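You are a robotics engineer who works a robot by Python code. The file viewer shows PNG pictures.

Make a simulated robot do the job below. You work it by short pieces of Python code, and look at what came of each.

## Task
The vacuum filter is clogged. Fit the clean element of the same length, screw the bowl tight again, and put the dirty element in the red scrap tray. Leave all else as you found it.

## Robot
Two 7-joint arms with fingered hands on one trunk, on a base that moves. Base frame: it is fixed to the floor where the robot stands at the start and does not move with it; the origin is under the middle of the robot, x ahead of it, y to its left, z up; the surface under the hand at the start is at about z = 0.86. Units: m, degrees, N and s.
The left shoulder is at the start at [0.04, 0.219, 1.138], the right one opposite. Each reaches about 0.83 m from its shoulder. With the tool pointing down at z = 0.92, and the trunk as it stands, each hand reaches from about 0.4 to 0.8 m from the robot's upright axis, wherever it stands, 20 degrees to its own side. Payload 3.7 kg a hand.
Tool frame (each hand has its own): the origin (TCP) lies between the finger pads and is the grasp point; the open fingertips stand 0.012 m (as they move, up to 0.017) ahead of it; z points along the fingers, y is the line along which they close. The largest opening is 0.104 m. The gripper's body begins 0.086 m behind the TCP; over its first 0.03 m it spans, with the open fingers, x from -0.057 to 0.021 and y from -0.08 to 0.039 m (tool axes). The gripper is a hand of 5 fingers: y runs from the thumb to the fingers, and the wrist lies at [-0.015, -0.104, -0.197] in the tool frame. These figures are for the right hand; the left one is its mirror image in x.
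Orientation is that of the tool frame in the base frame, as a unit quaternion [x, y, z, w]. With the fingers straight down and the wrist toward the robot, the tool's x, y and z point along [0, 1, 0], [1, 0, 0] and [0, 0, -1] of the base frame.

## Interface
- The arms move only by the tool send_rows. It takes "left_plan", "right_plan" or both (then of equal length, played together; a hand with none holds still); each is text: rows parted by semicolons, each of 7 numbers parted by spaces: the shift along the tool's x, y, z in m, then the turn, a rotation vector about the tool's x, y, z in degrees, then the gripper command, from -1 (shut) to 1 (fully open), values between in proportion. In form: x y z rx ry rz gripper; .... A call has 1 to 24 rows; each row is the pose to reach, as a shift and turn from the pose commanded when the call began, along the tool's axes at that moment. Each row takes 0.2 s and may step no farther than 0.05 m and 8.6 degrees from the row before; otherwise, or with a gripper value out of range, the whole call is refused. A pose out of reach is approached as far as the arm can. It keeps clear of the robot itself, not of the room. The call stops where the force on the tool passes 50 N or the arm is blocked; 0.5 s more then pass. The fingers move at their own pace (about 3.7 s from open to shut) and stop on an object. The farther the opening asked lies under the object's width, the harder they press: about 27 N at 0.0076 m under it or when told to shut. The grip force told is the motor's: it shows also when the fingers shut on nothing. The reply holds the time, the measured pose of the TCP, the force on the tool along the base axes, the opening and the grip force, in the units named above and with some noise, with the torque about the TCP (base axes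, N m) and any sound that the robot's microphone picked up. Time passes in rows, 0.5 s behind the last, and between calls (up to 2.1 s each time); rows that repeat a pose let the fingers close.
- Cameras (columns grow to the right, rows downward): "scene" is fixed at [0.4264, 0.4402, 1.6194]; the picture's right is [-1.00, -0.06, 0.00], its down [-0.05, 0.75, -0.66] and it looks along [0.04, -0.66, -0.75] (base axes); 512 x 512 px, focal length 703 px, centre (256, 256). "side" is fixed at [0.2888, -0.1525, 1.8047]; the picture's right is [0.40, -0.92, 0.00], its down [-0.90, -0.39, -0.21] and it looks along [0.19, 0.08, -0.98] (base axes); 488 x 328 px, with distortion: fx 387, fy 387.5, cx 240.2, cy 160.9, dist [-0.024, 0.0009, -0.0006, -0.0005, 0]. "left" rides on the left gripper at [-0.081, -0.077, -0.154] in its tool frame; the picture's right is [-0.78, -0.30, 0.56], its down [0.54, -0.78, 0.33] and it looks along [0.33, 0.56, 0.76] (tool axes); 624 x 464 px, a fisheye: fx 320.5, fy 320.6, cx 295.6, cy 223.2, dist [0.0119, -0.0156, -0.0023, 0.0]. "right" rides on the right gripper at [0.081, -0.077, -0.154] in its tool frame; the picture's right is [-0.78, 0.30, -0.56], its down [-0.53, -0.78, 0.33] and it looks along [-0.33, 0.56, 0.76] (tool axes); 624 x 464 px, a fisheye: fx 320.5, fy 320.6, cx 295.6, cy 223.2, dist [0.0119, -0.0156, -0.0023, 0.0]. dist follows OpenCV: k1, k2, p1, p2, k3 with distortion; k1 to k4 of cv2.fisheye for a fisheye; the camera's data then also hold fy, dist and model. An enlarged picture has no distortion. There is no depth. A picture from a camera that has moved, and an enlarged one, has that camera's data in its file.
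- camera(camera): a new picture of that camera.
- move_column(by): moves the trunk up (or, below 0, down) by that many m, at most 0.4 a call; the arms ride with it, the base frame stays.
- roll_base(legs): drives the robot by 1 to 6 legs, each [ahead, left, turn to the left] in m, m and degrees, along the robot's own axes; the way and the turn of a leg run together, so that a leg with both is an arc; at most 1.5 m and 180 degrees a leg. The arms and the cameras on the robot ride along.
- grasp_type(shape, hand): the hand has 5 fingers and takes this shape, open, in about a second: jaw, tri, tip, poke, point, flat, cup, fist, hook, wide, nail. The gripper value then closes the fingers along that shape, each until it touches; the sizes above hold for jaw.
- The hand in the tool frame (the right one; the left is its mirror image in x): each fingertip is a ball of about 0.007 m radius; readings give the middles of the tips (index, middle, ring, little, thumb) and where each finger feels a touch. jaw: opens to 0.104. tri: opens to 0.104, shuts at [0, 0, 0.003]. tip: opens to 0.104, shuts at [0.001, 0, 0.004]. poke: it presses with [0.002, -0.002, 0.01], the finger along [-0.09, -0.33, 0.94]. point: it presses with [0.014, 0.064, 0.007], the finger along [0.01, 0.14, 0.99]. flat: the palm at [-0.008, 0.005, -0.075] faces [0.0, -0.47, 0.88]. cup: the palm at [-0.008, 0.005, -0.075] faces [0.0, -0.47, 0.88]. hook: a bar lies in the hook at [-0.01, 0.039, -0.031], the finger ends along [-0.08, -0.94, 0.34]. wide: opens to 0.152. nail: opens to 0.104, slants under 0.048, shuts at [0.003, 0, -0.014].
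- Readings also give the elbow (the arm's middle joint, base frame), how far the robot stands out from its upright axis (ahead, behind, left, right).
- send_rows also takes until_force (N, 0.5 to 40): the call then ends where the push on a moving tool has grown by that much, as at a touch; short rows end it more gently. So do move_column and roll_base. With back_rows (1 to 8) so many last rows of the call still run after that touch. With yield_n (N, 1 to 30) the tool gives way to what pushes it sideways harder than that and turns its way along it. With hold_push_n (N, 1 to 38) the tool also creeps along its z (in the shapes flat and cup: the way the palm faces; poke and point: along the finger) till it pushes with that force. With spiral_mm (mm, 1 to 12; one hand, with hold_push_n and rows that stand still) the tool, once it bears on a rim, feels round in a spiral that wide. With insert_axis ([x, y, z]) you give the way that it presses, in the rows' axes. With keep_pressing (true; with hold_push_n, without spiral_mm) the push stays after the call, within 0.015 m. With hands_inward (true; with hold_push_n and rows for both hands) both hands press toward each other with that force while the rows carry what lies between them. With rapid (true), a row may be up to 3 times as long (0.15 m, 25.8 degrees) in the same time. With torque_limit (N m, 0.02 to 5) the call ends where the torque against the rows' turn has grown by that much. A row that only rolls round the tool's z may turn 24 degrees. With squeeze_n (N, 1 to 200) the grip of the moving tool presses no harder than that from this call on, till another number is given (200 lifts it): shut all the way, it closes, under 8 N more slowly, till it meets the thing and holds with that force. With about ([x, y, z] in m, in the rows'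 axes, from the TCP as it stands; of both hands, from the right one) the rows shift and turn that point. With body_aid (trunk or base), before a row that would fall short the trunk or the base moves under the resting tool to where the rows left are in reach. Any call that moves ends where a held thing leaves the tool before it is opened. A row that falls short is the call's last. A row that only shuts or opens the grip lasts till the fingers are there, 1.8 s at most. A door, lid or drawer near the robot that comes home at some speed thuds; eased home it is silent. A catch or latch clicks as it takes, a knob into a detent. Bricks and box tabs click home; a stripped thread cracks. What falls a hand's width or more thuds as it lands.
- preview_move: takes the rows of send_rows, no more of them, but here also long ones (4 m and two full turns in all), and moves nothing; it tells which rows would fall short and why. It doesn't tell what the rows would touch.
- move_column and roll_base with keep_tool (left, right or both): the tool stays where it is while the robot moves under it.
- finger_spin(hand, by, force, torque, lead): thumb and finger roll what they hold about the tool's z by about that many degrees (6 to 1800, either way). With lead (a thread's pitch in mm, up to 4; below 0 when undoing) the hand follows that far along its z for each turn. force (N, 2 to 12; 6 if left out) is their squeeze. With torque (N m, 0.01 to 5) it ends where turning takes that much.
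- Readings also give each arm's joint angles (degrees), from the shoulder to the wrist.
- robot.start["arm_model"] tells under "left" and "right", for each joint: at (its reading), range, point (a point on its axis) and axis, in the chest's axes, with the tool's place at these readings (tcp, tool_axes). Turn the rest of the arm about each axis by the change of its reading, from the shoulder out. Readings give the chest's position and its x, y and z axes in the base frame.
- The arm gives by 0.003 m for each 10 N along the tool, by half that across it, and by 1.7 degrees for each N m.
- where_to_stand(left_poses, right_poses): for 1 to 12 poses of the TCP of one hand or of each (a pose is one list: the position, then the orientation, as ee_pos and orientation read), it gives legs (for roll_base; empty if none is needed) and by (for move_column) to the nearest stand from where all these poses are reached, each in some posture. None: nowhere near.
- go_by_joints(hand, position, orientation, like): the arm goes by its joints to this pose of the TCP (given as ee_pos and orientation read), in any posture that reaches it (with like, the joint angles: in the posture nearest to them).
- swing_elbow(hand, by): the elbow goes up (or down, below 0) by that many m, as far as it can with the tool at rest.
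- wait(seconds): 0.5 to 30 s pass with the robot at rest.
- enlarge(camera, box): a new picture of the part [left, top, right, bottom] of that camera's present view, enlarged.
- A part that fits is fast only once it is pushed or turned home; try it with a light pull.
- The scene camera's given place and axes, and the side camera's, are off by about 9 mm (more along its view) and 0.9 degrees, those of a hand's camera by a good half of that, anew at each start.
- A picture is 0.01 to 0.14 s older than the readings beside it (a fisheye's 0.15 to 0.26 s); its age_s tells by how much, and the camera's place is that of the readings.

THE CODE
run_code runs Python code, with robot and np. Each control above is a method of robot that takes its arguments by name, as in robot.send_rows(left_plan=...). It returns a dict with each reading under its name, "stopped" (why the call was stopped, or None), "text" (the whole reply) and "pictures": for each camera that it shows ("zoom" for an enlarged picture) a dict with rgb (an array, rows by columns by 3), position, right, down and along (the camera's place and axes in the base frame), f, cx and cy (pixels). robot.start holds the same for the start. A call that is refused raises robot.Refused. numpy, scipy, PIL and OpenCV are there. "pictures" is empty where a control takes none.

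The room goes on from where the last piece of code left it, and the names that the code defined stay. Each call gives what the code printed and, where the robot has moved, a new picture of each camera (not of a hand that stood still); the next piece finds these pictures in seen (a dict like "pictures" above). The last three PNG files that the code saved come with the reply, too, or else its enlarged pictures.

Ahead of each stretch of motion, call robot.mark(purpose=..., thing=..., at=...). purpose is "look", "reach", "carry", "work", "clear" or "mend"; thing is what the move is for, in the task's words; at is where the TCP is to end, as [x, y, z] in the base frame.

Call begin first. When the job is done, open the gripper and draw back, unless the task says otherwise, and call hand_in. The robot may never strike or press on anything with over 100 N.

Request:
begin()

```text
The code runs in /workdir/runs/start0.
time_s: 0.0
left_ee_pos: [0.5321, 0.0968, 1.1285]
left_orientation: [0.707, 0.707, -0.001, 0.0]
left_wrist_force: [0.1, -0.1, -0.6]
left_wrist_torque: [-0.02, 0.01, 0.0]
left_width: 0.1038
left_gripper_force: 0.0
left_shape: jaw
left_fingertips: [[-0.0056, 0.0585, 0.0026], [0.0115, 0.059, 0.0041], [0.0272, 0.0597, 0.0009], [0.0431, 0.0572, -0.0188], [0.0003, -0.0585, 0.0013]]
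left_joint angles: [93.2, 25.2, -57.8, 94.9, 59.9, -106.5, 56.5]
left_elbow: [0.332, 0.3399, 1.1686]
right_ee_pos: [0.4362, -0.2223, 1.1549]
right_orientation: [0.707, 0.707, 0.0, 0.0]
right_wrist_force: [-0.8, 0.9, 0.3]
right_wrist_torque: [-0.01, 0.0, -0.05]
right_width: 0.1039
right_gripper_force: 0.1
right_shape: jaw
right_fingertips: [[0.0058, 0.058, 0.0033], [-0.0107, 0.059, 0.0036], [-0.028, 0.059, 0.0001], [-0.0436, 0.0571, -0.0187], [0.0002, -0.0591, 0.0018]]
right_joint angles: [92.8, 48.9, -46.8, 115.5, -104.1, 113.0, -124.6]
right_elbow: [0.26, -0.4485, 1.1647]
trunk travel left (down, up): [-0.375, 0.096]
robot x, y, heading: [0.0006, -0.0037, 0.0]
stands out: [0.609, 0.359, 0.414, 0.527]
chest position: [0.0021, -0.0006, 1.1376]
chest axes: [[1.0, 0.0, -0.0023], [0.0, 1.0, 0.0007], [0.0023, -0.0007, 1.0]]
at 0 s; pictures: scene, right, left, side
```

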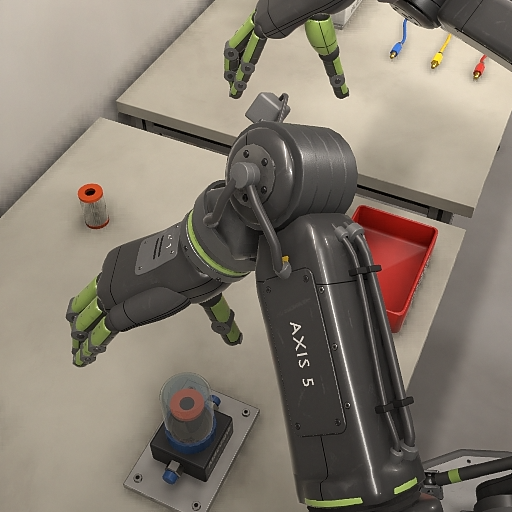

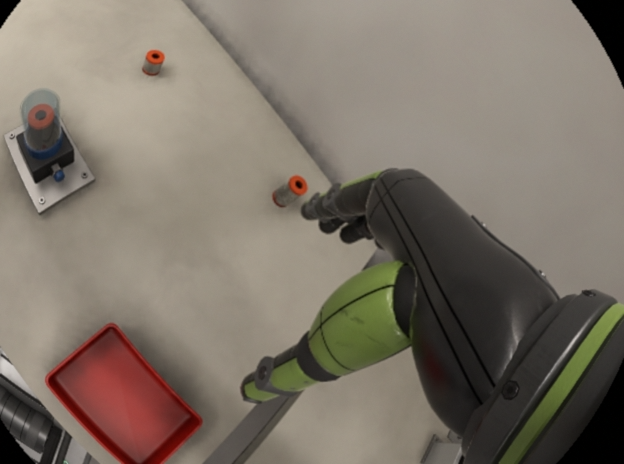

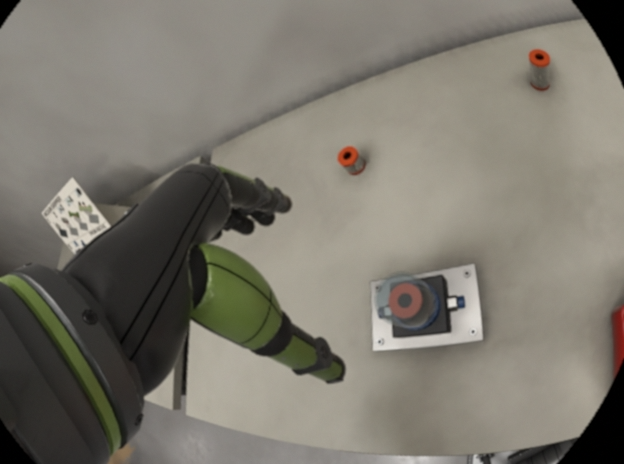

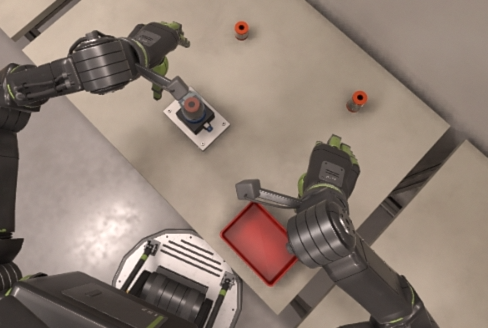

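```python
from PIL import Image
import os
print(robot.start.keys())
for k,p in robot.start['pictures'].items():
    print(k,{a:(b if a!='rgb' else b.shape) for a,b in p.items()})
print(robot.start['arm_model'])
def save(r,name):
    p=list(r['pictures'].values())[0]
    Image.fromarray(p['rgb']).save(name); return p
Z={}
Z['sf']=save(robot.enlarge(camera='scene',box=[115,355,275,512]),'a.png')
Z['lf']=save(robot.enlarge(camera='left',box=[355,245,495,365]),'b.png')
Z['rf']=save(robot.enlarge(camera='right',box=[0,80,120,220]),'c.png')
for k,p in Z.items():
    print(k,{a:(b if a!='rgb' else b.shape) for a,b in p.items()})
```

```text
dict_keys(['stopped', 'text', 'time_s', 'left_ee_pos', 'left_orientation', 'left_wrist_force', 'left_wrist_torque', 'left_width', 'left_gripper_force', 'left_shape', 'left_fingertips', 'left_joint angles', 'left_elbow', 'right_ee_pos', 'right_orientation', 'right_wrist_force', 'right_wrist_torque', 'right_width', 'right_gripper_force', 'right_shape', 'right_fingertips', 'right_joint angles', 'right_elbow', 'trunk travel left (down, up)', 'robot x, y, heading', 'stands out', 'chest position', 'chest axes', 'pictures', 'arm_model'])
scene {'position': array([0.4264, 0.4402, 1.6194]), 'right': array([-0.9982, -0.0601,  0.    ]), 'down': array([-0.0451,  0.7497, -0.6603]), 'along': array([ 0.0396, -0.6591, -0.751 ]), 'f': 703.4, 'cx': 256.0, 'cy': 256.0, 'age_s': 0.037, 'rgb': (512, 512, 3)}
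right {'position': array([ 0.3571, -0.1415,  1.3082]), 'right': array([ 0.297 , -0.7768,  0.5554]), 'down': array([-0.7769, -0.5348, -0.3324]), 'along': array([ 0.5552, -0.3328, -0.7622]), 'f': 320.5, 'cx': 295.6, 'cy': 223.2, 'fy': 320.6, 'dist': array([ 0.0119, -0.0156, -0.0023,  0.    ]), 'model': 'fisheye', 'age_s': 0.226, 'rgb': (464, 624, 3)}
left {'position': array([0.4567, 0.0149, 1.2826]), 'right': array([-0.2964, -0.7757, -0.5572]), 'down': array([-0.7778,  0.5346, -0.3307]), 'along': array([ 0.5544,  0.3354, -0.7618]), 'f': 320.5, 'cx': 295.6, 'cy': 223.2, 'fy': 320.6, 'dist': array([ 0.0119, -0.0156, -0.0023,  0.    ]), 'model': 'fisheye', 'age_s': 0.217, 'rgb': (464, 624, 3)}
side {'position': array([ 0.2888, -0.1525,  1.8047]), 'right': array([ 0.3951, -0.9186,  0.    ]), 'down': array([-0.898 , -0.3863, -0.2109]), 'along': array([ 0.1937,  0.0833, -0.9775]), 'f': 387.0, 'cx': 240.2, 'cy': 160.9, 'fy': 387.5, 'dist': array([-0.024 ,  0.0009, -0.0006, -0.0005,  0.    ]), 'model': 'radial', 'age_s': 0.043, 'rgb': (328, 488, 3)}
{'left': {'at': [93.22, 25.23, -57.8, 94.91, 59.89, -106.49, 56.48], 'range': [[-66.0, 170.0], [-23.0, 147.0], [-147.0, 147.0], [2.0, 144.0], [-164.0, 164.0], [-115.0, 115.0], [-172.0, 172.0]], 'point': [[0.0374, 0.1514, 0.0006], [0.0374, 0.2199, 0.0005], [0.1233, 0.2605, 0.0055], [0.3304, 0.3398, 0.0283], [0.3724, 0.2722, 0.0815], [0.4223, 0.1131, 0.1904], [0.4555, 0.1131, 0.1466]], 'axis': [[0.0, -1.0, 0.0007], [-0.0585, 0.0007, 0.9983], [-0.9031, -0.4263, -0.0526], [0.2762, -0.4826, -0.8312], [-0.2503, 0.7988, -0.547], [-0.6642, -0.5528, -0.5033], [-0.6044, 0.0008, 0.7967]], 'slides': [False, False, False, False, False, False, False], 'tcp': [0.5273, 0.0979, -0.0065], 'tool_axes': [[0.0001, 1.0, -0.001], [1.0, -0.0001, 0.0033], [0.0033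, -0.001, -1.0]]}, 'right': {'at': [92.8, 48.91, -46.81, 115.55, -104.07, 113.02, -124.64], 'range': [[-66.0, 170.0], [-23.0, 147.0], [-147.0, 147.0], [2.0, 144.0], [-164.0, 164.0], [-115.0, 115.0], [-172.0, 172.0]], 'point': [[0.0374, -0.1498, 0.0008], [0.0374, -0.2184, 0.0008], [0.0998, -0.2901, 0.0041], [0.2558, -0.4478, 0.0259], [0.289, -0.3863, 0.0914], [0.3249, -0.2354, 0.2162], [0.3582, -0.2354, 0.1724]], 'axis': [[0.0, -1.0, 0.0007], [0.0512, -0.0007, -0.9987], [0.6564, -0.7537, 0.0342], [-0.5525, -0.4494, 0.702], [0.1804, 0.7578, 0.627], [-0.655, 0.5682, -0.4982], [0.6048, -0.001, -0.7963]], 'slides': [False, False, False, False, False, False, False], 'tcp': [0.4301, -0.2206, 0.0194], 'tool_axes': [[0.0004, 1.0, -0.001], [1.0, -0.0004, 0.0038], [0.0038, -0.001, -1.0]]}}
sf {'position': array([0.4264, 0.4402, 1.6194]), 'right': array([-0.9982, -0.0601,  0.    ]), 'down': array([-0.0451,  0.7497, -0.6603]), 'along': array([ 0.0396, -0.6591, -0.751 ]), 'f': 2250.7, 'cx': 451.2, 'cy': -307.2, 'age_s': 0.037, 'rgb': (512, 512, 3)}
lf {'position': array([0.4567, 0.0149, 1.2826]), 'right': array([-0.2964, -0.7757, -0.5572]), 'down': array([-0.7778,  0.5346, -0.3307]), 'along': array([ 0.5544,  0.3354, -0.7618]), 'f': 1056.5, 'cx': -198.4, 'cy': -16.9, 'age_s': 0.217, 'rgb': (624, 624, 3)}
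rf {'position': array([ 0.3571, -0.1415,  1.3082]), 'right': array([ 0.297 , -0.7768,  0.5554]), 'down': array([-0.7769, -0.5348, -0.3324]), 'along': array([ 0.5552, -0.3328, -0.7622]), 'f': 693.5, 'cx': 1045.8, 'cy': 569.0, 'age_s': 0.226, 'rgb': (624, 624, 3)}
at 0 s; pictures: a.png, b.png, c.png
```

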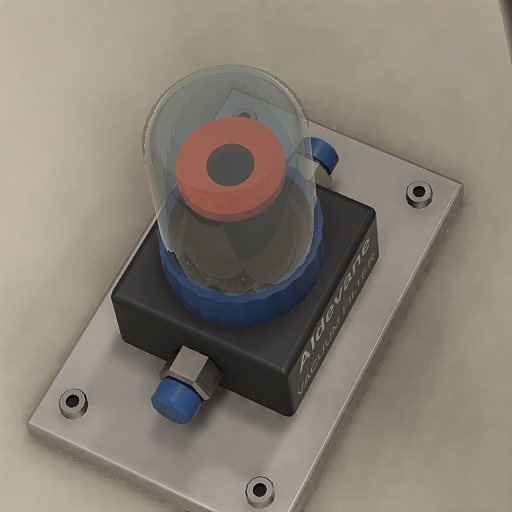

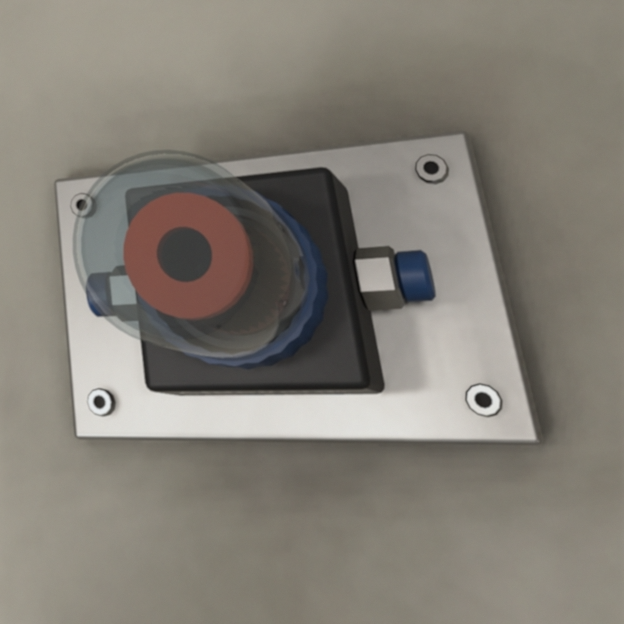

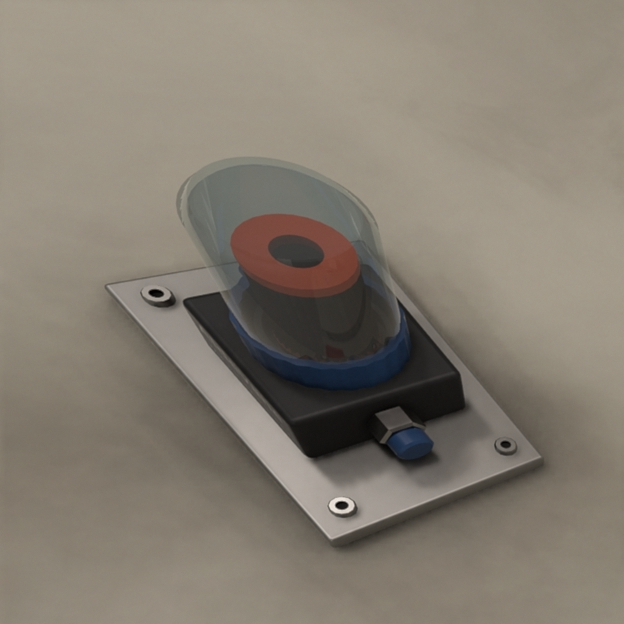

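```python
def sheet(ps,name):
    ims=[Image.fromarray(p['rgb']) for p in ps]
    W=sum(i.width for i in ims);H=max(i.height for i in ims)
    S=Image.new('RGB',(W,H));x=0
    for i in ims: S.paste(i,(x,0));x+=i.width
    S.save(name)
def zoom(cam,box):
    r=robot.enlarge(camera=cam,box=box); return list(r['pictures'].values())[0]
Z['sB']=zoom('scene',[52,165,137,250])
Z['lA']=zoom('left',[310,120,390,200])
Z['lB']=zoom('left',[500,30,580,110])
Z['rA']=zoom('right',[113,22,193,102])
Z['rB']=zoom('right',[250,150,330,230])
Z['dA']=zoom('side',[211,0,271,60])
Z['dB']=zoom('side',[327,72,387,132])
Z['df']=zoom('side',[155,80,235,160])
sheet([Z['lA'],Z['lB']],'a.png');sheet([Z['rA'],Z['rB']],'b.png');sheet([Z['sB'],Z['df']],'c.png')
for k,p in Z.items():
    print(k,p['f'],p['cx'],p['cy'],p['rgb'].shape)
```

```text
sf 2250.7 451.2 -307.2 (512, 512, 3)
lf 1056.5 -198.4 -16.9 (624, 624, 3)
rf 693.5 1045.8 569.0 (624, 624, 3)
sB 4236.7 1228.8 548.1 (512, 512, 3)
lA 2304.8 -102.1 790.6 (624, 624, 3)
lB 793.1 -618.5 904.8 (624, 624, 3)
rA 1459.4 1122.0 1224.4 (624, 624, 3)
rB 2327.8 353.9 558.8 (624, 624, 3)
dA 2098.3 239.3 874.4 (327, 488, 3)
dB 2101.3 -392.7 484.0 (327, 488, 3)
df 1584.7 429.2 331.1 (327, 488, 3)
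at 0 s; pictures: a.png, b.png, c.png
```

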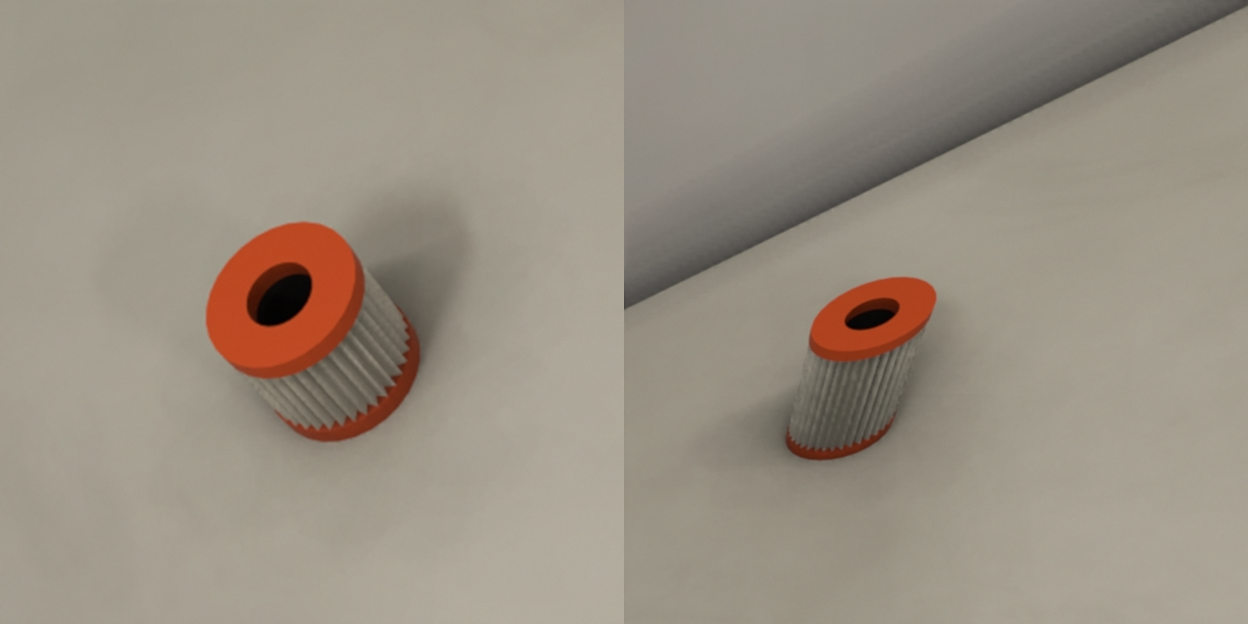

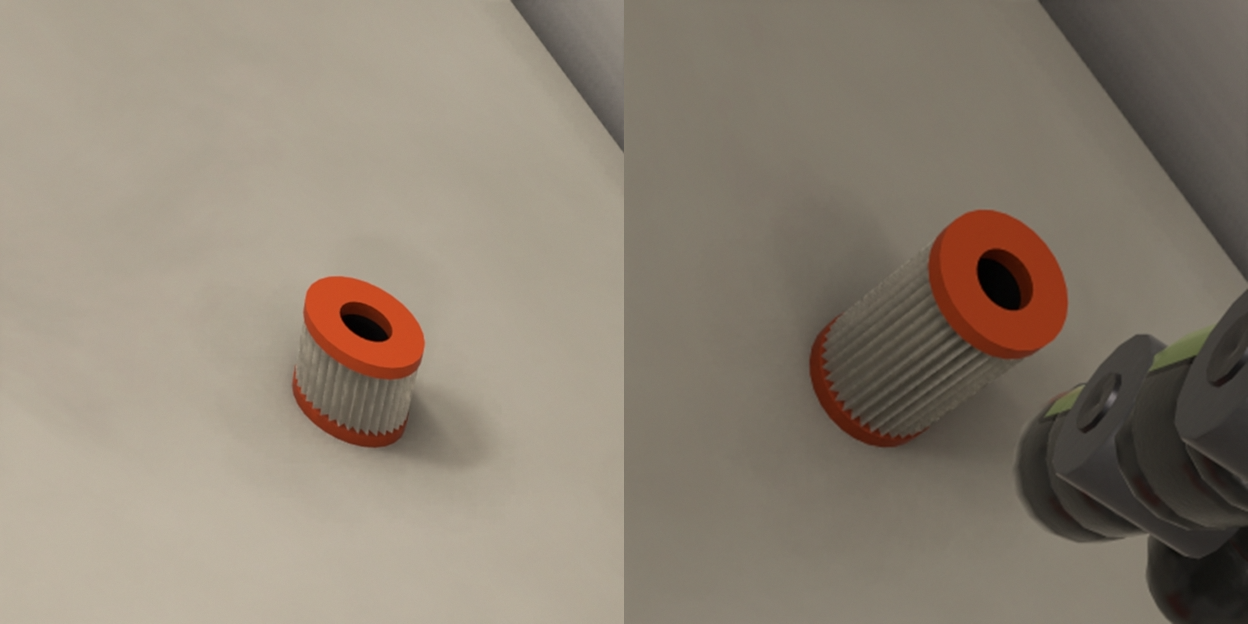

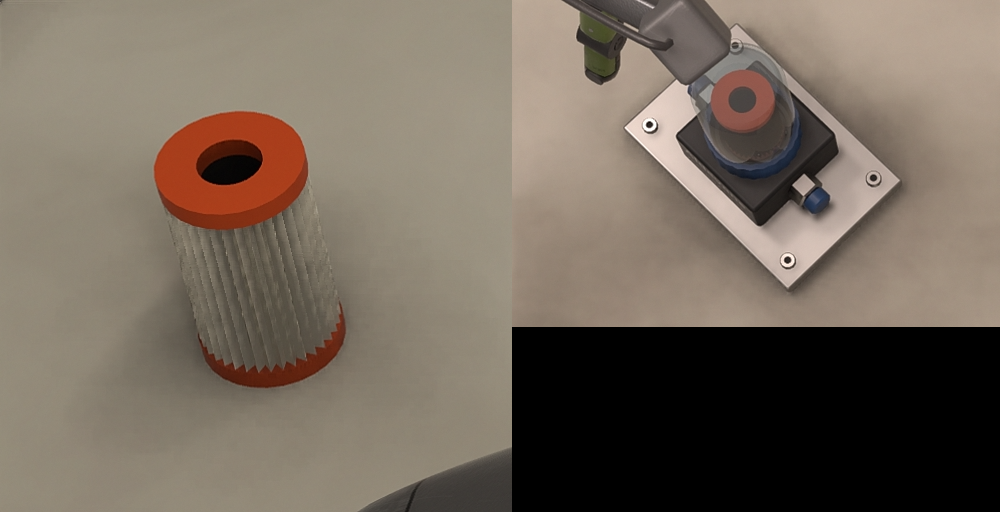

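```python
import cv2
from scipy.spatial.transform import Rotation as Rot
from scipy.optimize import least_squares
Z['dt']=zoom('side',[205,190,315,300])
Z['rt']=zoom('right',[40,310,210,464])
Z['st']=zoom('scene',[320,190,470,340])
sheet([Z['dA'],Z['dB']],'a.png');sheet([Z['dt'],Z['st']],'b.png');sheet([Z['rt']],'c.png')
def ray(p,u,v):
    d=p['along']+p['right']*(u-p['cx'])/p['f']+p['down']*(v-p['cy'])/p['f']
    return np.array(p['position']),d/np.linalg.norm(d)
def tri(obs):
    A=np.zeros((3,3));b=np.zeros(3);rs=[]
    for p,u,v in obs:
        o,d=ray(p,u,v);M=np.eye(3)-np.outer(d,d);A+=M;b+=M@o;rs.append((o,M))
    x=np.linalg.solve(A,b)
    return x,[round(float(np.linalg.norm(M@(x-o))),4) for o,M in rs]
def onz(p,u,v,z):
    o,d=ray(p,u,v);return o+d*(z-o[2])/d[2]
np.set_printoptions(precision=4,suppress=True)
O={'s1':[('sf',419,191),('lf',483,400),('rf',342,505),('df',276,260)],
's2':[('sf',244,116),('lf',431,167),('rf',506,444),('df',362,178)],
's3':[('sf',259,490),('lf',100,402),('rf',156,293),('df',138,125)],
's4':[('sf',73,402),('lf',81,205),('df',224,46)],
'D':[('sf',230.5,164),('lf',184,254),('rf',296,251),('df',230,99)],
'A':[('lA',279.5,294),('rA',366,322)],
'B':[('lB',872-624,313.5),('rB',1005-624,279.5),('sB',229.5,162)]}
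for k,o in O.items(): print(k,*tri([(Z[a],u,v) for a,u,v in o]))
```

```text
s1 [0.4706 0.0296 0.8719] [0.0076, 0.0046, 0.0038, 0.0067]
s2 [0.539  0.002  0.8722] [0.0075, 0.0042, 0.0036, 0.0066]
s3 [0.5165 0.1441 0.8714] [0.0074, 0.0038, 0.002, 0.0058]
s4 [0.5846 0.1169 0.8735] [0.008, 0.0027, 0.0053]
D [0.5278 0.0735 0.9641] [0.007, 0.0041, 0.0026, 0.0055]
A [0.8044 0.062  0.879 ] [0.0006, 0.0006]
B [ 0.7182 -0.2908  0.9115] [0.0079, 0.0043, 0.0055]
at 0 s; pictures: a.png, b.png, c.png
```

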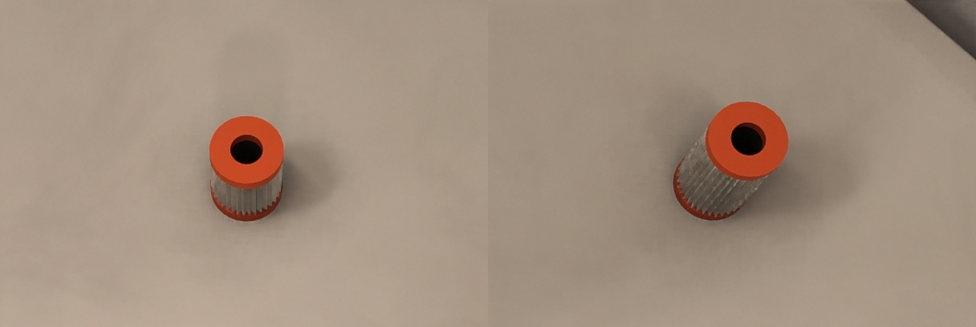

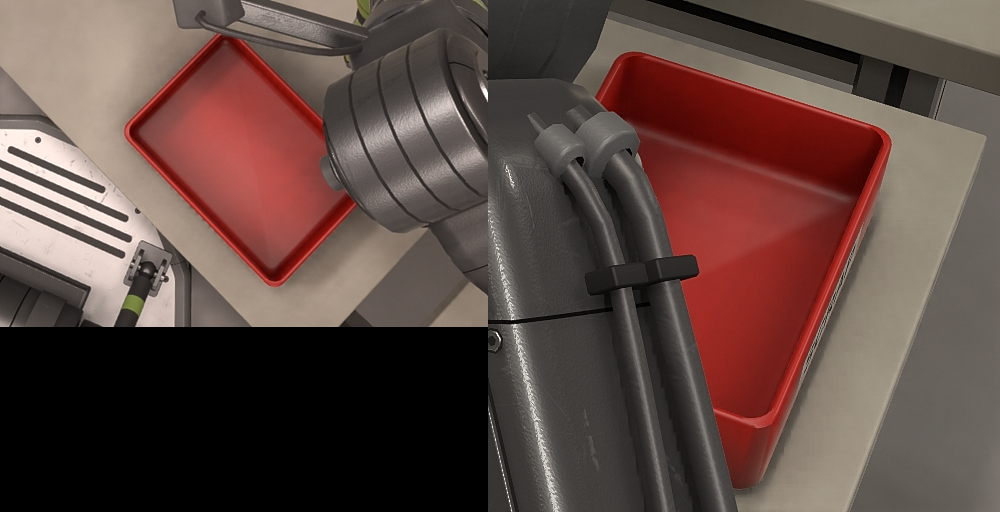

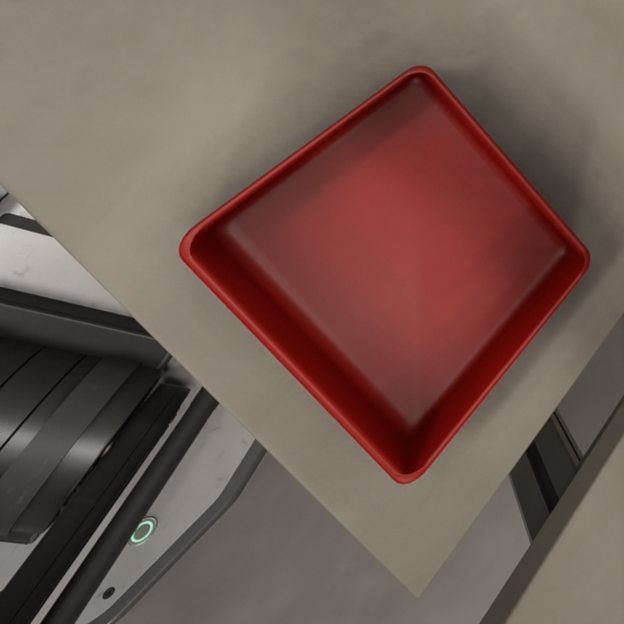

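```python
for k in Z: Z[k]['cam']={'s':'scene','l':'left','r':'right','d':'side'}[k[0]]
O['A'].append(('dA',246.7,149.3)); O['B'].append(('dB',748.5-488,138.7))
O['c1']=[('sf',463,185),('lf',538,441),('rf',333,542),('df',789-512,289)]
O['c2']=[('lf',465,134),('rf',542,459),('df',901-512,181)]
O['c3']=[('lf',76,437),('rf',105,287),('df',624-512,128)]
O['c4']=[('sf',26,425),('lf',55,181),('df',736-512,23)]
O['tc']=[('rt',419,597),('st',985-488,135)]
O['t1']=[('dt',127,131),('rt',184,249),('st',765-488,424)]
O['t2']=[('dt',274,284),('rt',406,479),('st',886-488,135)]
O['t3']=[('rt',587,258),('st',627-488,56)]
CAMS=['scene','side','left','right']
def Rc(p): 
    M=np.stack([p['right'],p['down'],p['along']],1);U,_,V=np.linalg.svd(M);return U@V
E={c:np.zeros(6) for c in CAMS}
def corr(p,e=None):
    e=E[p['cam']] if e is None else e
    R=Rc(p);q=dict(p);q['position']=p['position']+R@e[:3]
    R2=R@Rot.from_rotvec(e[3:]).as_matrix();q['right'],q['down'],q['along']=R2.T
    return q
def proj(p,X):
    d=np.atleast_2d(X)-p['position'];z=d@p['along']
    return np.stack([p['cx']+p['f']*(d@p['right'])/z,p['cy']+p['f']*(d@p['down'])/z],1)
SIG={'scene':[.005,.005,.008,.009,.009,.009],'side':[.005,.005,.008,.009,.009,.009],'left':[.003,.003,.004,.005,.005,.005],'right':[.003,.003,.004,.005,.005,.005]}
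names=list(O)
X0=np.array([tri([(Z[a],u,v) for a,u,v in O[k]])[0] for k in names])
def res(x):
    e={c:x[6*i:6*i+6] for i,c in enumerate(CAMS)};P=x[24:].reshape(-1,3);r=[]
    for c in CAMS: r+=list(e[c]/SIG[c])
    for k,X in zip(names,P):
        for a,u,v in O[k]:
            q=corr(Z[a],e[Z[a]['cam']]);o,d=ray(q,u,v)
            r+=list(np.cross(d,X-o)/(0.0015 if k in('t1','t2','t3') else 0.0004))
    i=[names.index(k) for k in('s1','s2','s3','s4')];r+=list((P[i,2]-P[i,2].mean())/0.0002)
    i=[names.index(k) for k in('c1','c2','c3','c4')];r+=list((P[i,2]-P[i,2].mean())/0.0002)
    i=[names.index(k) for k in('t1','t2','t3')];r+=list((P[i,2]-P[i,2].mean())/0.0005)
    return np.array(r)
s=least_squares(res,np.r_[np.zeros(24),X0.ravel()],x_scale=0.005)
E={c:s.x[6*i:6*i+6] for i,c in enumerate(CAMS)};P=dict(zip(names,s.x[24:].reshape(-1,3)))
print(s.cost,len(s.fun));print(E)
C=np.linalg.inv(s.jac.T@s.jac);sd=np.sqrt(np.diag(C))[24:].reshape(-1,3)
for k,d in zip(names,sd): print(k,P[k],d,tri([(corr(Z[a]),u,v) for a,u,v in O[k]])[1])
```

```text
15.613223711600584 182
{'scene': array([-0.0039, -0.0003,  0.0023, -0.0001, -0.0025,  0.006 ]), 'side': array([ 0.0004,  0.0018, -0.0063, -0.0066, -0.0026,  0.0091]), 'left': array([ 0.0006,  0.0028, -0.0073,  0.0037, -0.0006,  0.0039]), 'right': array([-0.0009, -0.0028,  0.0065,  0.006 , -0.0048, -0.0048])}
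s1 [0.47   0.0293 0.8712] [0.0026 0.0024 0.0053] [0.0001, 0.0002, 0.0001, 0.0001]
s2 [0.5385 0.0015 0.8712] [0.0029 0.0024 0.0053] [0.0001, 0.0001, 0.0001, 0.0002]
s3 [0.5162 0.144  0.8711] [0.0028 0.003  0.0053] [0.0002, 0.0003, 0.0002, 0.0002]
s4 [0.5845 0.1165 0.8711] [0.0032 0.0028 0.0053] [0.0001, 0.0003, 0.0003]
D [0.5276 0.0731 0.963 ] [0.0027 0.0025 0.0045] [0.0001, 0.0003, 0.0001, 0.0002]
A [0.7918 0.0589 0.8918] [0.0049 0.0028 0.0055] [0.0002, 0.0001, 0.0001]
B [ 0.7165 -0.2874  0.9164] [0.0042 0.0034 0.0051] [0.0002, 0.0, 0.0, 0.0001]
c1 [0.4545 0.0225 0.8651] [0.0026 0.0024 0.0054] [0.0003, 0.0002, 0.0002, 0.0002]
c2 [ 0.5445 -0.0138  0.8651] [0.003  0.0024 0.0054] [0.0001, 0.0002, 0.0002]
c3 [0.5094 0.16   0.8651] [0.0028 0.0031 0.0054] [0.0001, 0.0, 0.0001]
c4 [0.6005 0.1236 0.8651] [0.0033 0.0029 0.0054] [0.0, 0.0003, 0.0003]
tc [ 0.1659 -0.2944  0.8599] [0.0036 0.0037 0.0062] [0.0001, 0.0001]
t1 [ 0.2817 -0.1023  0.9024] [0.0028 0.0025 0.0055] [0.0011, 0.0014, 0.0004]
t2 [ 0.2212 -0.2498  0.9025] [0.0031 0.0033 0.0055] [0.0009, 0.0011, 0.0004]
t3 [ 0.3252 -0.2916  0.9024] [0.0028 0.0038 0.0055] [0.0, 0.0]
at 0 s; pictures: none, as the robot has not moved
```

```python
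from PIL import ImageDraw
def circ(c,r,n=90):
    t=np.linspace(0,2*np.pi,n);return np.array(c)+np.stack([r*np.cos(t),r*np.sin(t),0*t],1)
def orange(p):
    a=p['rgb'].astype(float);return (a[...,0]>1.65*a[...,1])&(a[...,0]>60)
def hullpts(p):
    m=orange(p).astype(np.uint8);m=cv2.morphologyEx(m,cv2.MORPH_OPEN,np.ones((3,3)))
    y,x=np.nonzero(m);return np.stack([x+.5,y+.5],1)
ang=np.linspace(0,2*np.pi,48,endpoint=False);DIR=np.stack([np.cos(ang),np.sin(ang)],1)
def fitel(keys,x0):
    S=[(corr(Z[k]),(hullpts(Z[k])@DIR.T).max(0)+.5) for k in keys]
    def r(x):
        X=np.r_[circ(x[:3],x[3]),circ([x[0],x[1],x[2]-x[4]],x[3])]
        return np.concatenate([(proj(q,X)@DIR.T).max(0)-h for q,h in S])
    s=least_squares(r,x0,x_scale=.001);return s.x,np.std(s.fun)
eA=fitel(['lA','rA','dA'],np.r_[P['A'],.017,.04]);eB=fitel(['lB','rB','dB','sB'],np.r_[P['B'],.017,.06]);print(eA,eB)
# block top corners
for n,o in {'b1':[('sf',375,208),('lf',367,387),('rf',291,420),('df',754-512,205)],'b2':[('sf',291,373),('lf',146,387),('rf',184,298),('df',676-512,137)]}.items():
    print(n,tri([(corr(Z[a]),u,v) for a,u,v in o]))
def over(p,curves,sc=2):
    im=Image.fromarray(p['rgb']).resize((p['rgb'].shape[1]*sc,p['rgb'].shape[0]*sc),Image.BICUBIC);d=ImageDraw.Draw(im);q=corr(p)
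    for X,col in curves:
        for u,v in proj(q,X)*sc: d.ellipse([u-1,v-1,u+1,v+1],fill=col)
    return im
F=P['D'][:2]
cs=[(circ([*F,.963],.0185),'yellow'),(circ([*F,.985],.027),'cyan'),(circ([*F,.9],.031),'lime'),(circ([*F,.912],.031),'magenta')]
for k,n in zip(['sf','lf','rf'],'abc'): over(Z[k],cs).save(n+'.png')
```

```text
(array([0.7918, 0.059 , 0.8917, 0.0179, 0.0361]), np.float64(0.6028738303587615)) (array([ 0.7164, -0.2874,  0.9164,  0.0179,  0.06  ]), np.float64(0.4873391720191403))
b1 (array([0.4842, 0.0546, 0.9048]), [0.001, 0.0014, 0.0003, 0.0022])
b2 (array([0.5081, 0.1164, 0.9031]), [0.0015, 0.0011, 0.0011, 0.0007])
at 0 s; pictures: a.png, b.png, c.png
```

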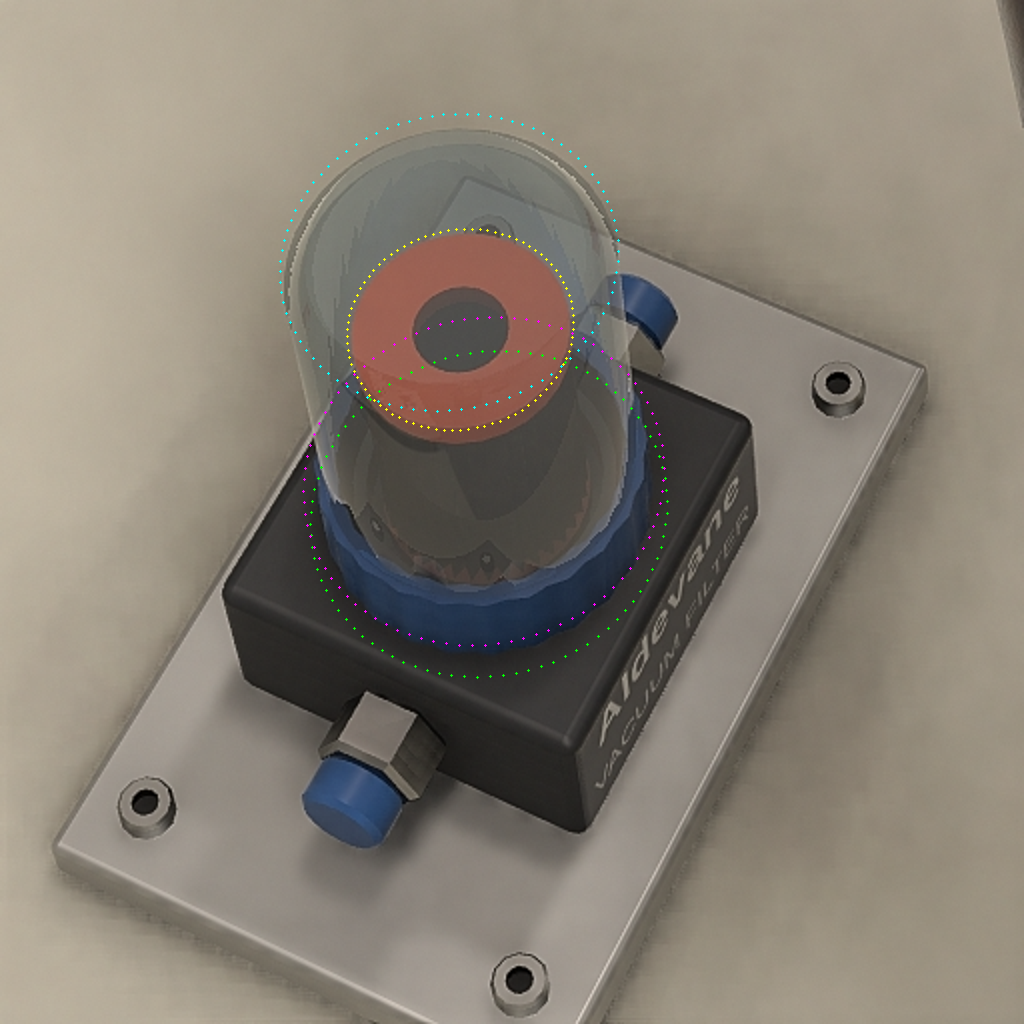

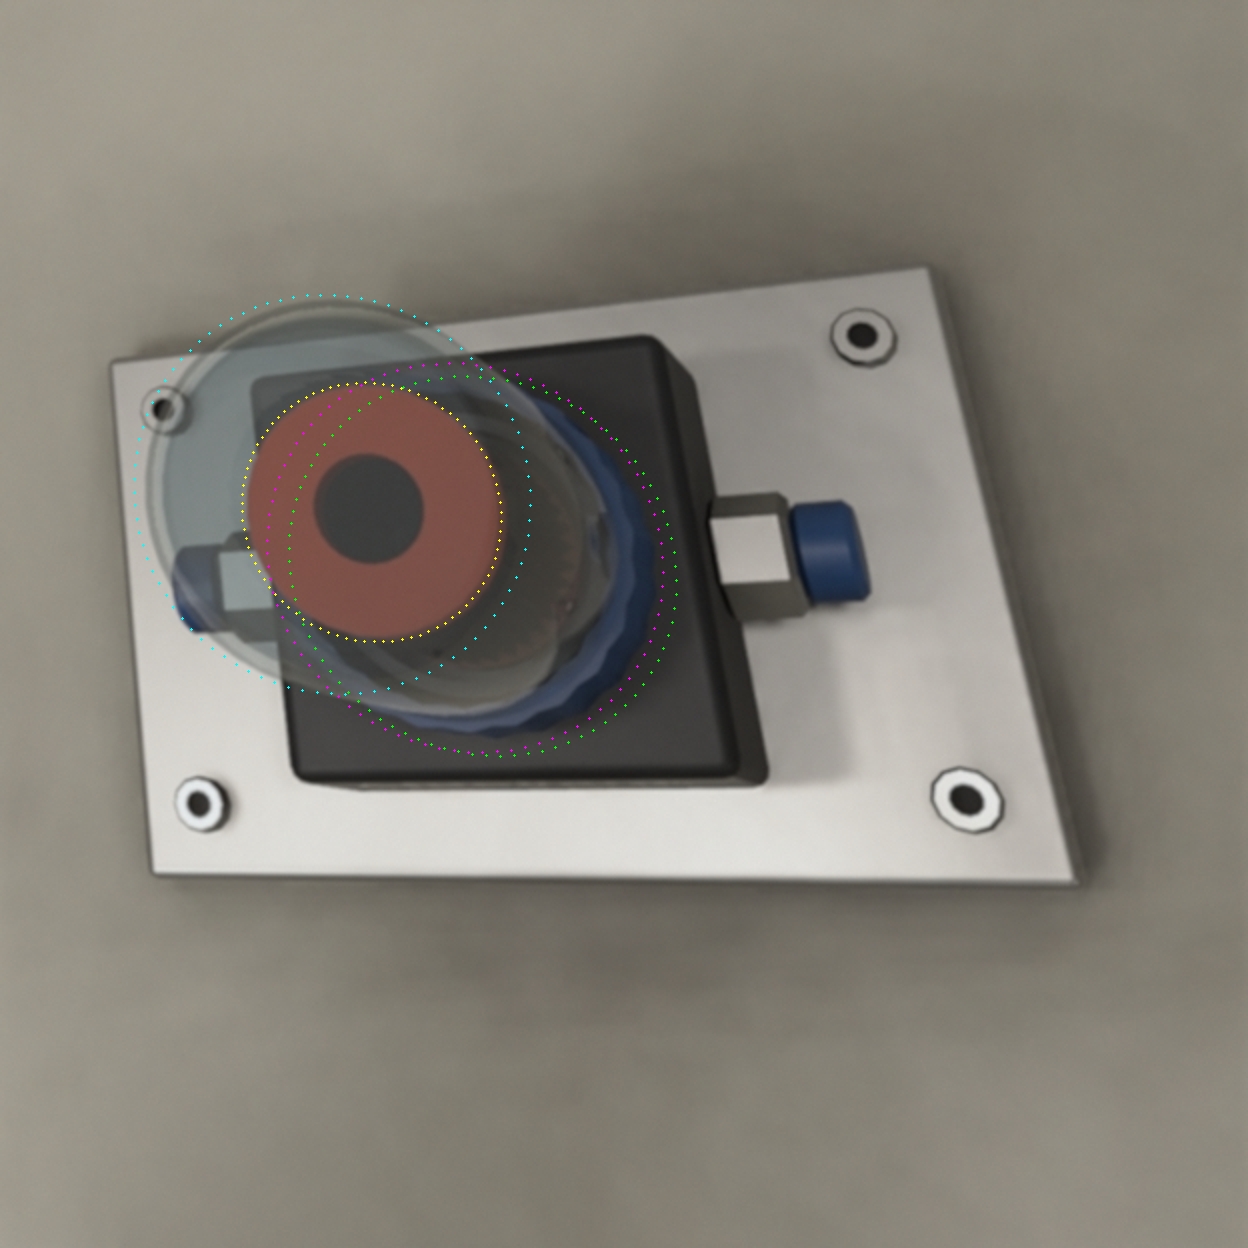

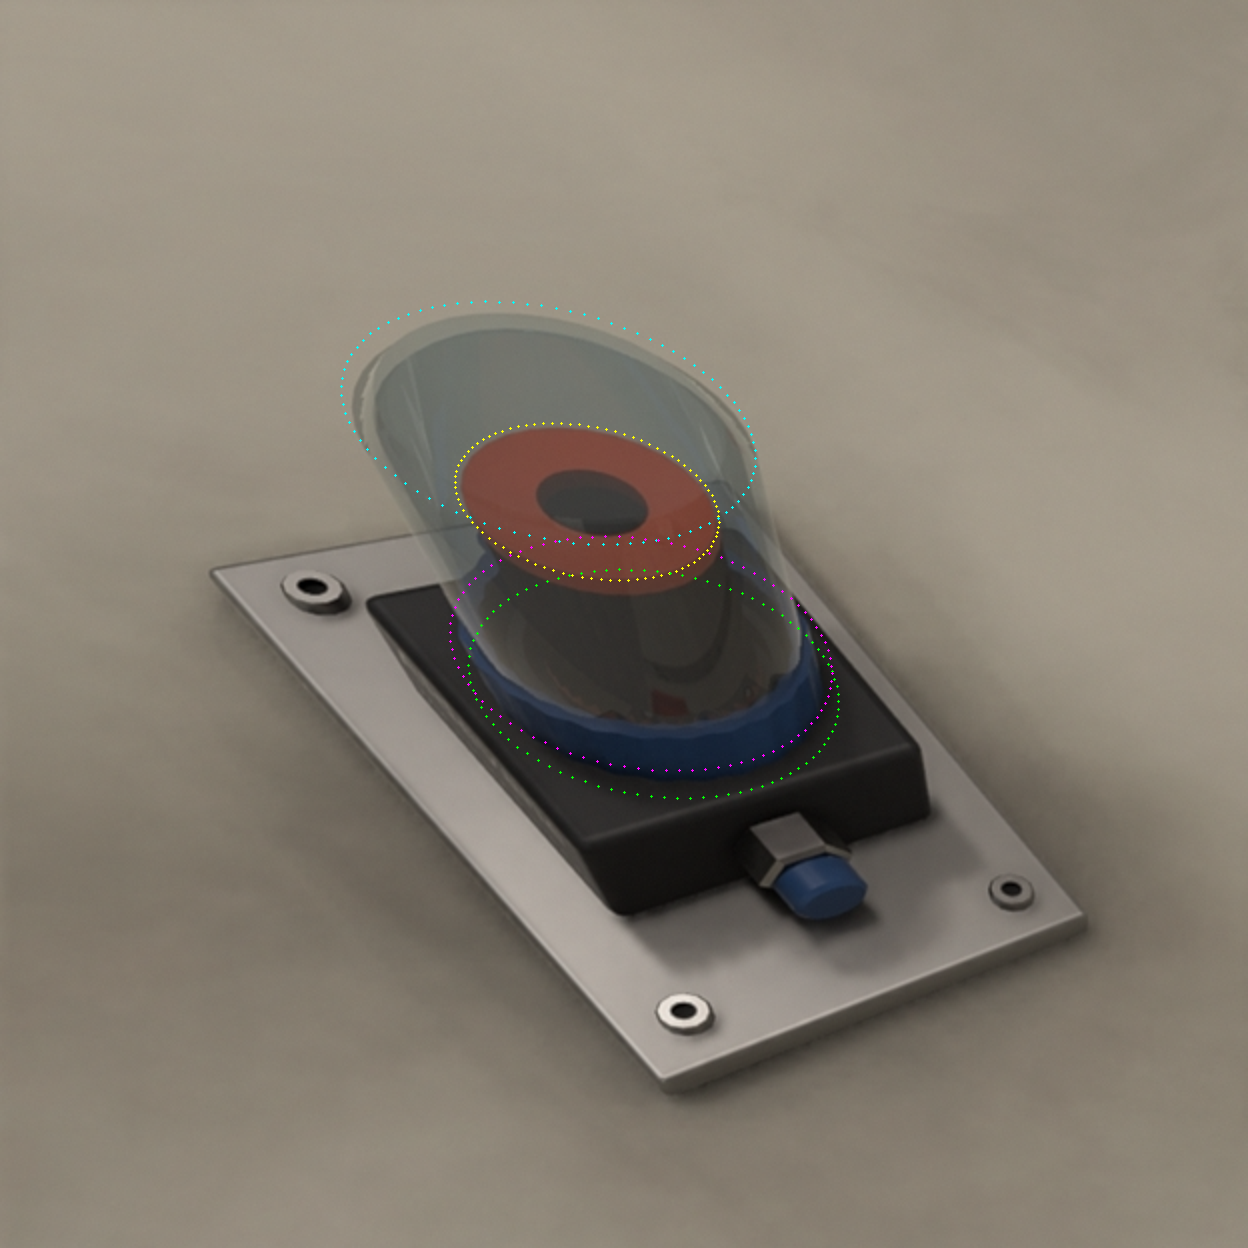

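```python
R0=Rot.from_matrix(np.array([[0,1,0],[1,0,0],[0,0,-1.]]).T)
def Ry(yaw): return Rot.from_euler('z',yaw,degrees=True)*R0
st=robot.start
CMD={h:[np.array(st[h+'_ee_pos']),Rot.from_quat(st[h+'_orientation'])] for h in('left','right')}
def rows(h,poses,base=None):
    p0,r0=CMD[h] if base is None else base;out=[]
    for p,r,g in poses:
        d=r0.inv().apply(np.array(p)-p0);rv=(r0.inv()*r).as_rotvec(degrees=True)
        out.append(' '.join('%.5f'%v for v in [*d,*rv,g]))
    return '; '.join(out)
AM=st['arm_model'];CH=np.array(st['chest position'])
def fk(h,q):
    m=AM[h];T=np.eye(4);pts=[]
    for a,p,ax,qq in zip(m['at'],m['point'],m['axis'],q):
        pts.append((T@np.r_[p,1])[:3]+CH)
        R=Rot.from_rotvec(np.array(ax)*np.radians(qq-a)).as_matrix();S=np.eye(4);S[:3,:3]=R;S[:3,3]=np.array(p)-R@p;T=T@S
    return (T@np.r_[m['tcp'],1])[:3]+CH,Rot.from_matrix(T[:3,:3]@np.array(m['tool_axes']).T),pts
def ik(h,p,r,q0):
    lo,hi=np.array(AM[h]['range']).T;mid=(lo+hi)/2
    def f(q):
        a,b,_=fk(h,q);return np.r_[(a-p)*1000,(b*r.inv()).as_rotvec(degrees=True)*3,(q-q0)*.004,1.0*((q-mid)/(hi-lo)*2)**6]
    s=least_squares(f,np.clip(q0,lo+.1,hi-.1),bounds=(lo,hi));return s.x,np.linalg.norm(s.fun[:6])
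for h in('left','right'):
    for sg in(1,-1):
        q=np.array(AM[h]['at'])
        for y in range(0,200*sg,20*sg):
            q,e=ik(h,np.r_[F,.96],Ry(y),q);print(h,y,q.round(0),round(e,1),fk(h,q)[2][3].round(2))
            if e>5:break
for sg in(1,-1):
    print(robot.preview_move(left_plan=rows('left',[(np.r_[F,.96],Ry(y),1) for y in range(0,179*sg,15*sg)]))['text'])
```

```text
left 0 [ 90.  31. -87. 104.  55. -83.  75.] 0.0 [0.32 0.36 1.14]
left 20 [ 103.   23. -103.  101.   64.  -86.  100.] 0.0 [0.33 0.33 1.2 ]
left 40 [ 110.   14. -112.   94.   75.  -89.  118.] 0.0 [0.34 0.28 1.24]
left 60 [ 113.    6. -118.   84.   88.  -93.  131.] 0.0 [0.34 0.24 1.25]
left 80 [ 113.   -0. -123.   72.  101.  -98.  141.] 0.0 [0.34 0.2  1.25]
left 100 [ 111.   -6. -127.   58.  112. -104.  151.] 0.0 [0.34 0.17 1.24]
left 120 [ 107.  -10. -131.   44.  123. -111.  160.] 0.0 [0.34 0.15 1.22]
left 140 [ 104.  -15. -147.   28.  144. -115.  168.] 0.7 [0.34 0.13 1.2 ]
left 160 [ 102.  -11. -147.   24.  151. -115.  172.] 37.6 [0.34 0.15 1.19]
left 0 [ 90.  31. -87. 104.  55. -83.  75.] 0.0 [0.32 0.36 1.14]
left -20 [ 89.  36. -86. 104.  62. -70.  53.] 0.0 [0.31 0.39 1.14]
left -40 [ 87.  38. -82. 100.  74. -62.  25.] 0.0 [0.3  0.4  1.13]
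left -60 [ 83.  37. -77.  92.  89. -63.  -6.] 0.0 [0.3  0.39 1.11]
left -80 [ 81.  33. -72.  82. 101. -71. -34.] 0.0 [0.31 0.38 1.1 ]
left -100 [ 83.  27. -73.  70. 111. -81. -59.] 0.0 [0.33 0.35 1.11]
left -120 [ 88.  20. -82.  56. 122. -91. -82.] 0.0 [0.34 0.31 1.13]
left -140 [  94.   11.  -95.   41.  131. -101. -106.] 0.0 [0.35 0.26 1.16]
left -160 [  96.   -1. -109.   24.  137. -113. -131.] 0.0 [0.36 0.2  1.16]
left -180 [ 101.  -10. -147.   22.  163. -115. -157.] 5.4 [0.35 0.16 1.18]
right 0 [  97.    5.  -96.   86. -119.   81.  -95.] 0.0 [ 0.35 -0.23  1.18]
right 20 [  99.   10.  -98.   89. -115.   66. -113.] 0.0 [ 0.35 -0.26  1.19]
right 40 [ 100.   14. -100.   87. -103.   52. -139.] 0.0 [ 0.35 -0.28  1.19]
right 60 [  95.   15.  -94.   82.  -90.   52. -172.] 1.1 [ 0.35 -0.28  1.16]
right 80 [ 104.   16. -107.   90.  -90.   38. -172.] 48.7 [ 0.34 -0.29  1.21]
right 0 [  97.    5.  -96.   86. -119.   81.  -95.] 0.0 [ 0.35 -0.23  1.18]
right -20 [ 104.   -3. -104.   79. -110.   86.  -76.] 0.0 [ 0.35 -0.18  1.21]
right -40 [ 105.  -11. -108.   68. -101.   93.  -64.] 0.0 [ 0.34 -0.14  1.21]
right -60 [ 103.  -18. -109.   52.  -95.  102.  -55.] 0.0 [ 0.33 -0.1   1.2 ]
right -80 [  94.  -23.  -95.   37. -108.  115.  -47.] 6.2 [ 0.32 -0.08  1.16]
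left hand would fall short: row 11, 12 (row 11: joint 3, 6, 7 at its end (1 is at the shoulder); short by 0.002 m and 7.0 degrees; no clear posture reaches the last pose from here; it does with the base 0.1 m ahead and 0.0 to the left; it does with the tool turned by [-4.0, -14.0, 0.0] degrees about the base axes; with body_aid the robot looks for a place from which the rows are in reach)
left fingertips at the last pose, as now bent (base frame): [[0.473, 0.094, 0.958], [0.467, 0.078, 0.957], [0.462, 0.062, 0.961], [0.461, 0.047, 0.98], [0.584, 0.058, 0.959]]
every row is in reach
left fingertips at the last pose, as now bent (base frame): [[0.469, 0.064, 0.958], [0.473, 0.048, 0.957], [0.476, 0.031, 0.961], [0.483, 0.017, 0.98], [0.584, 0.089, 0.959]]
at 0 s; pictures: scene, side
```

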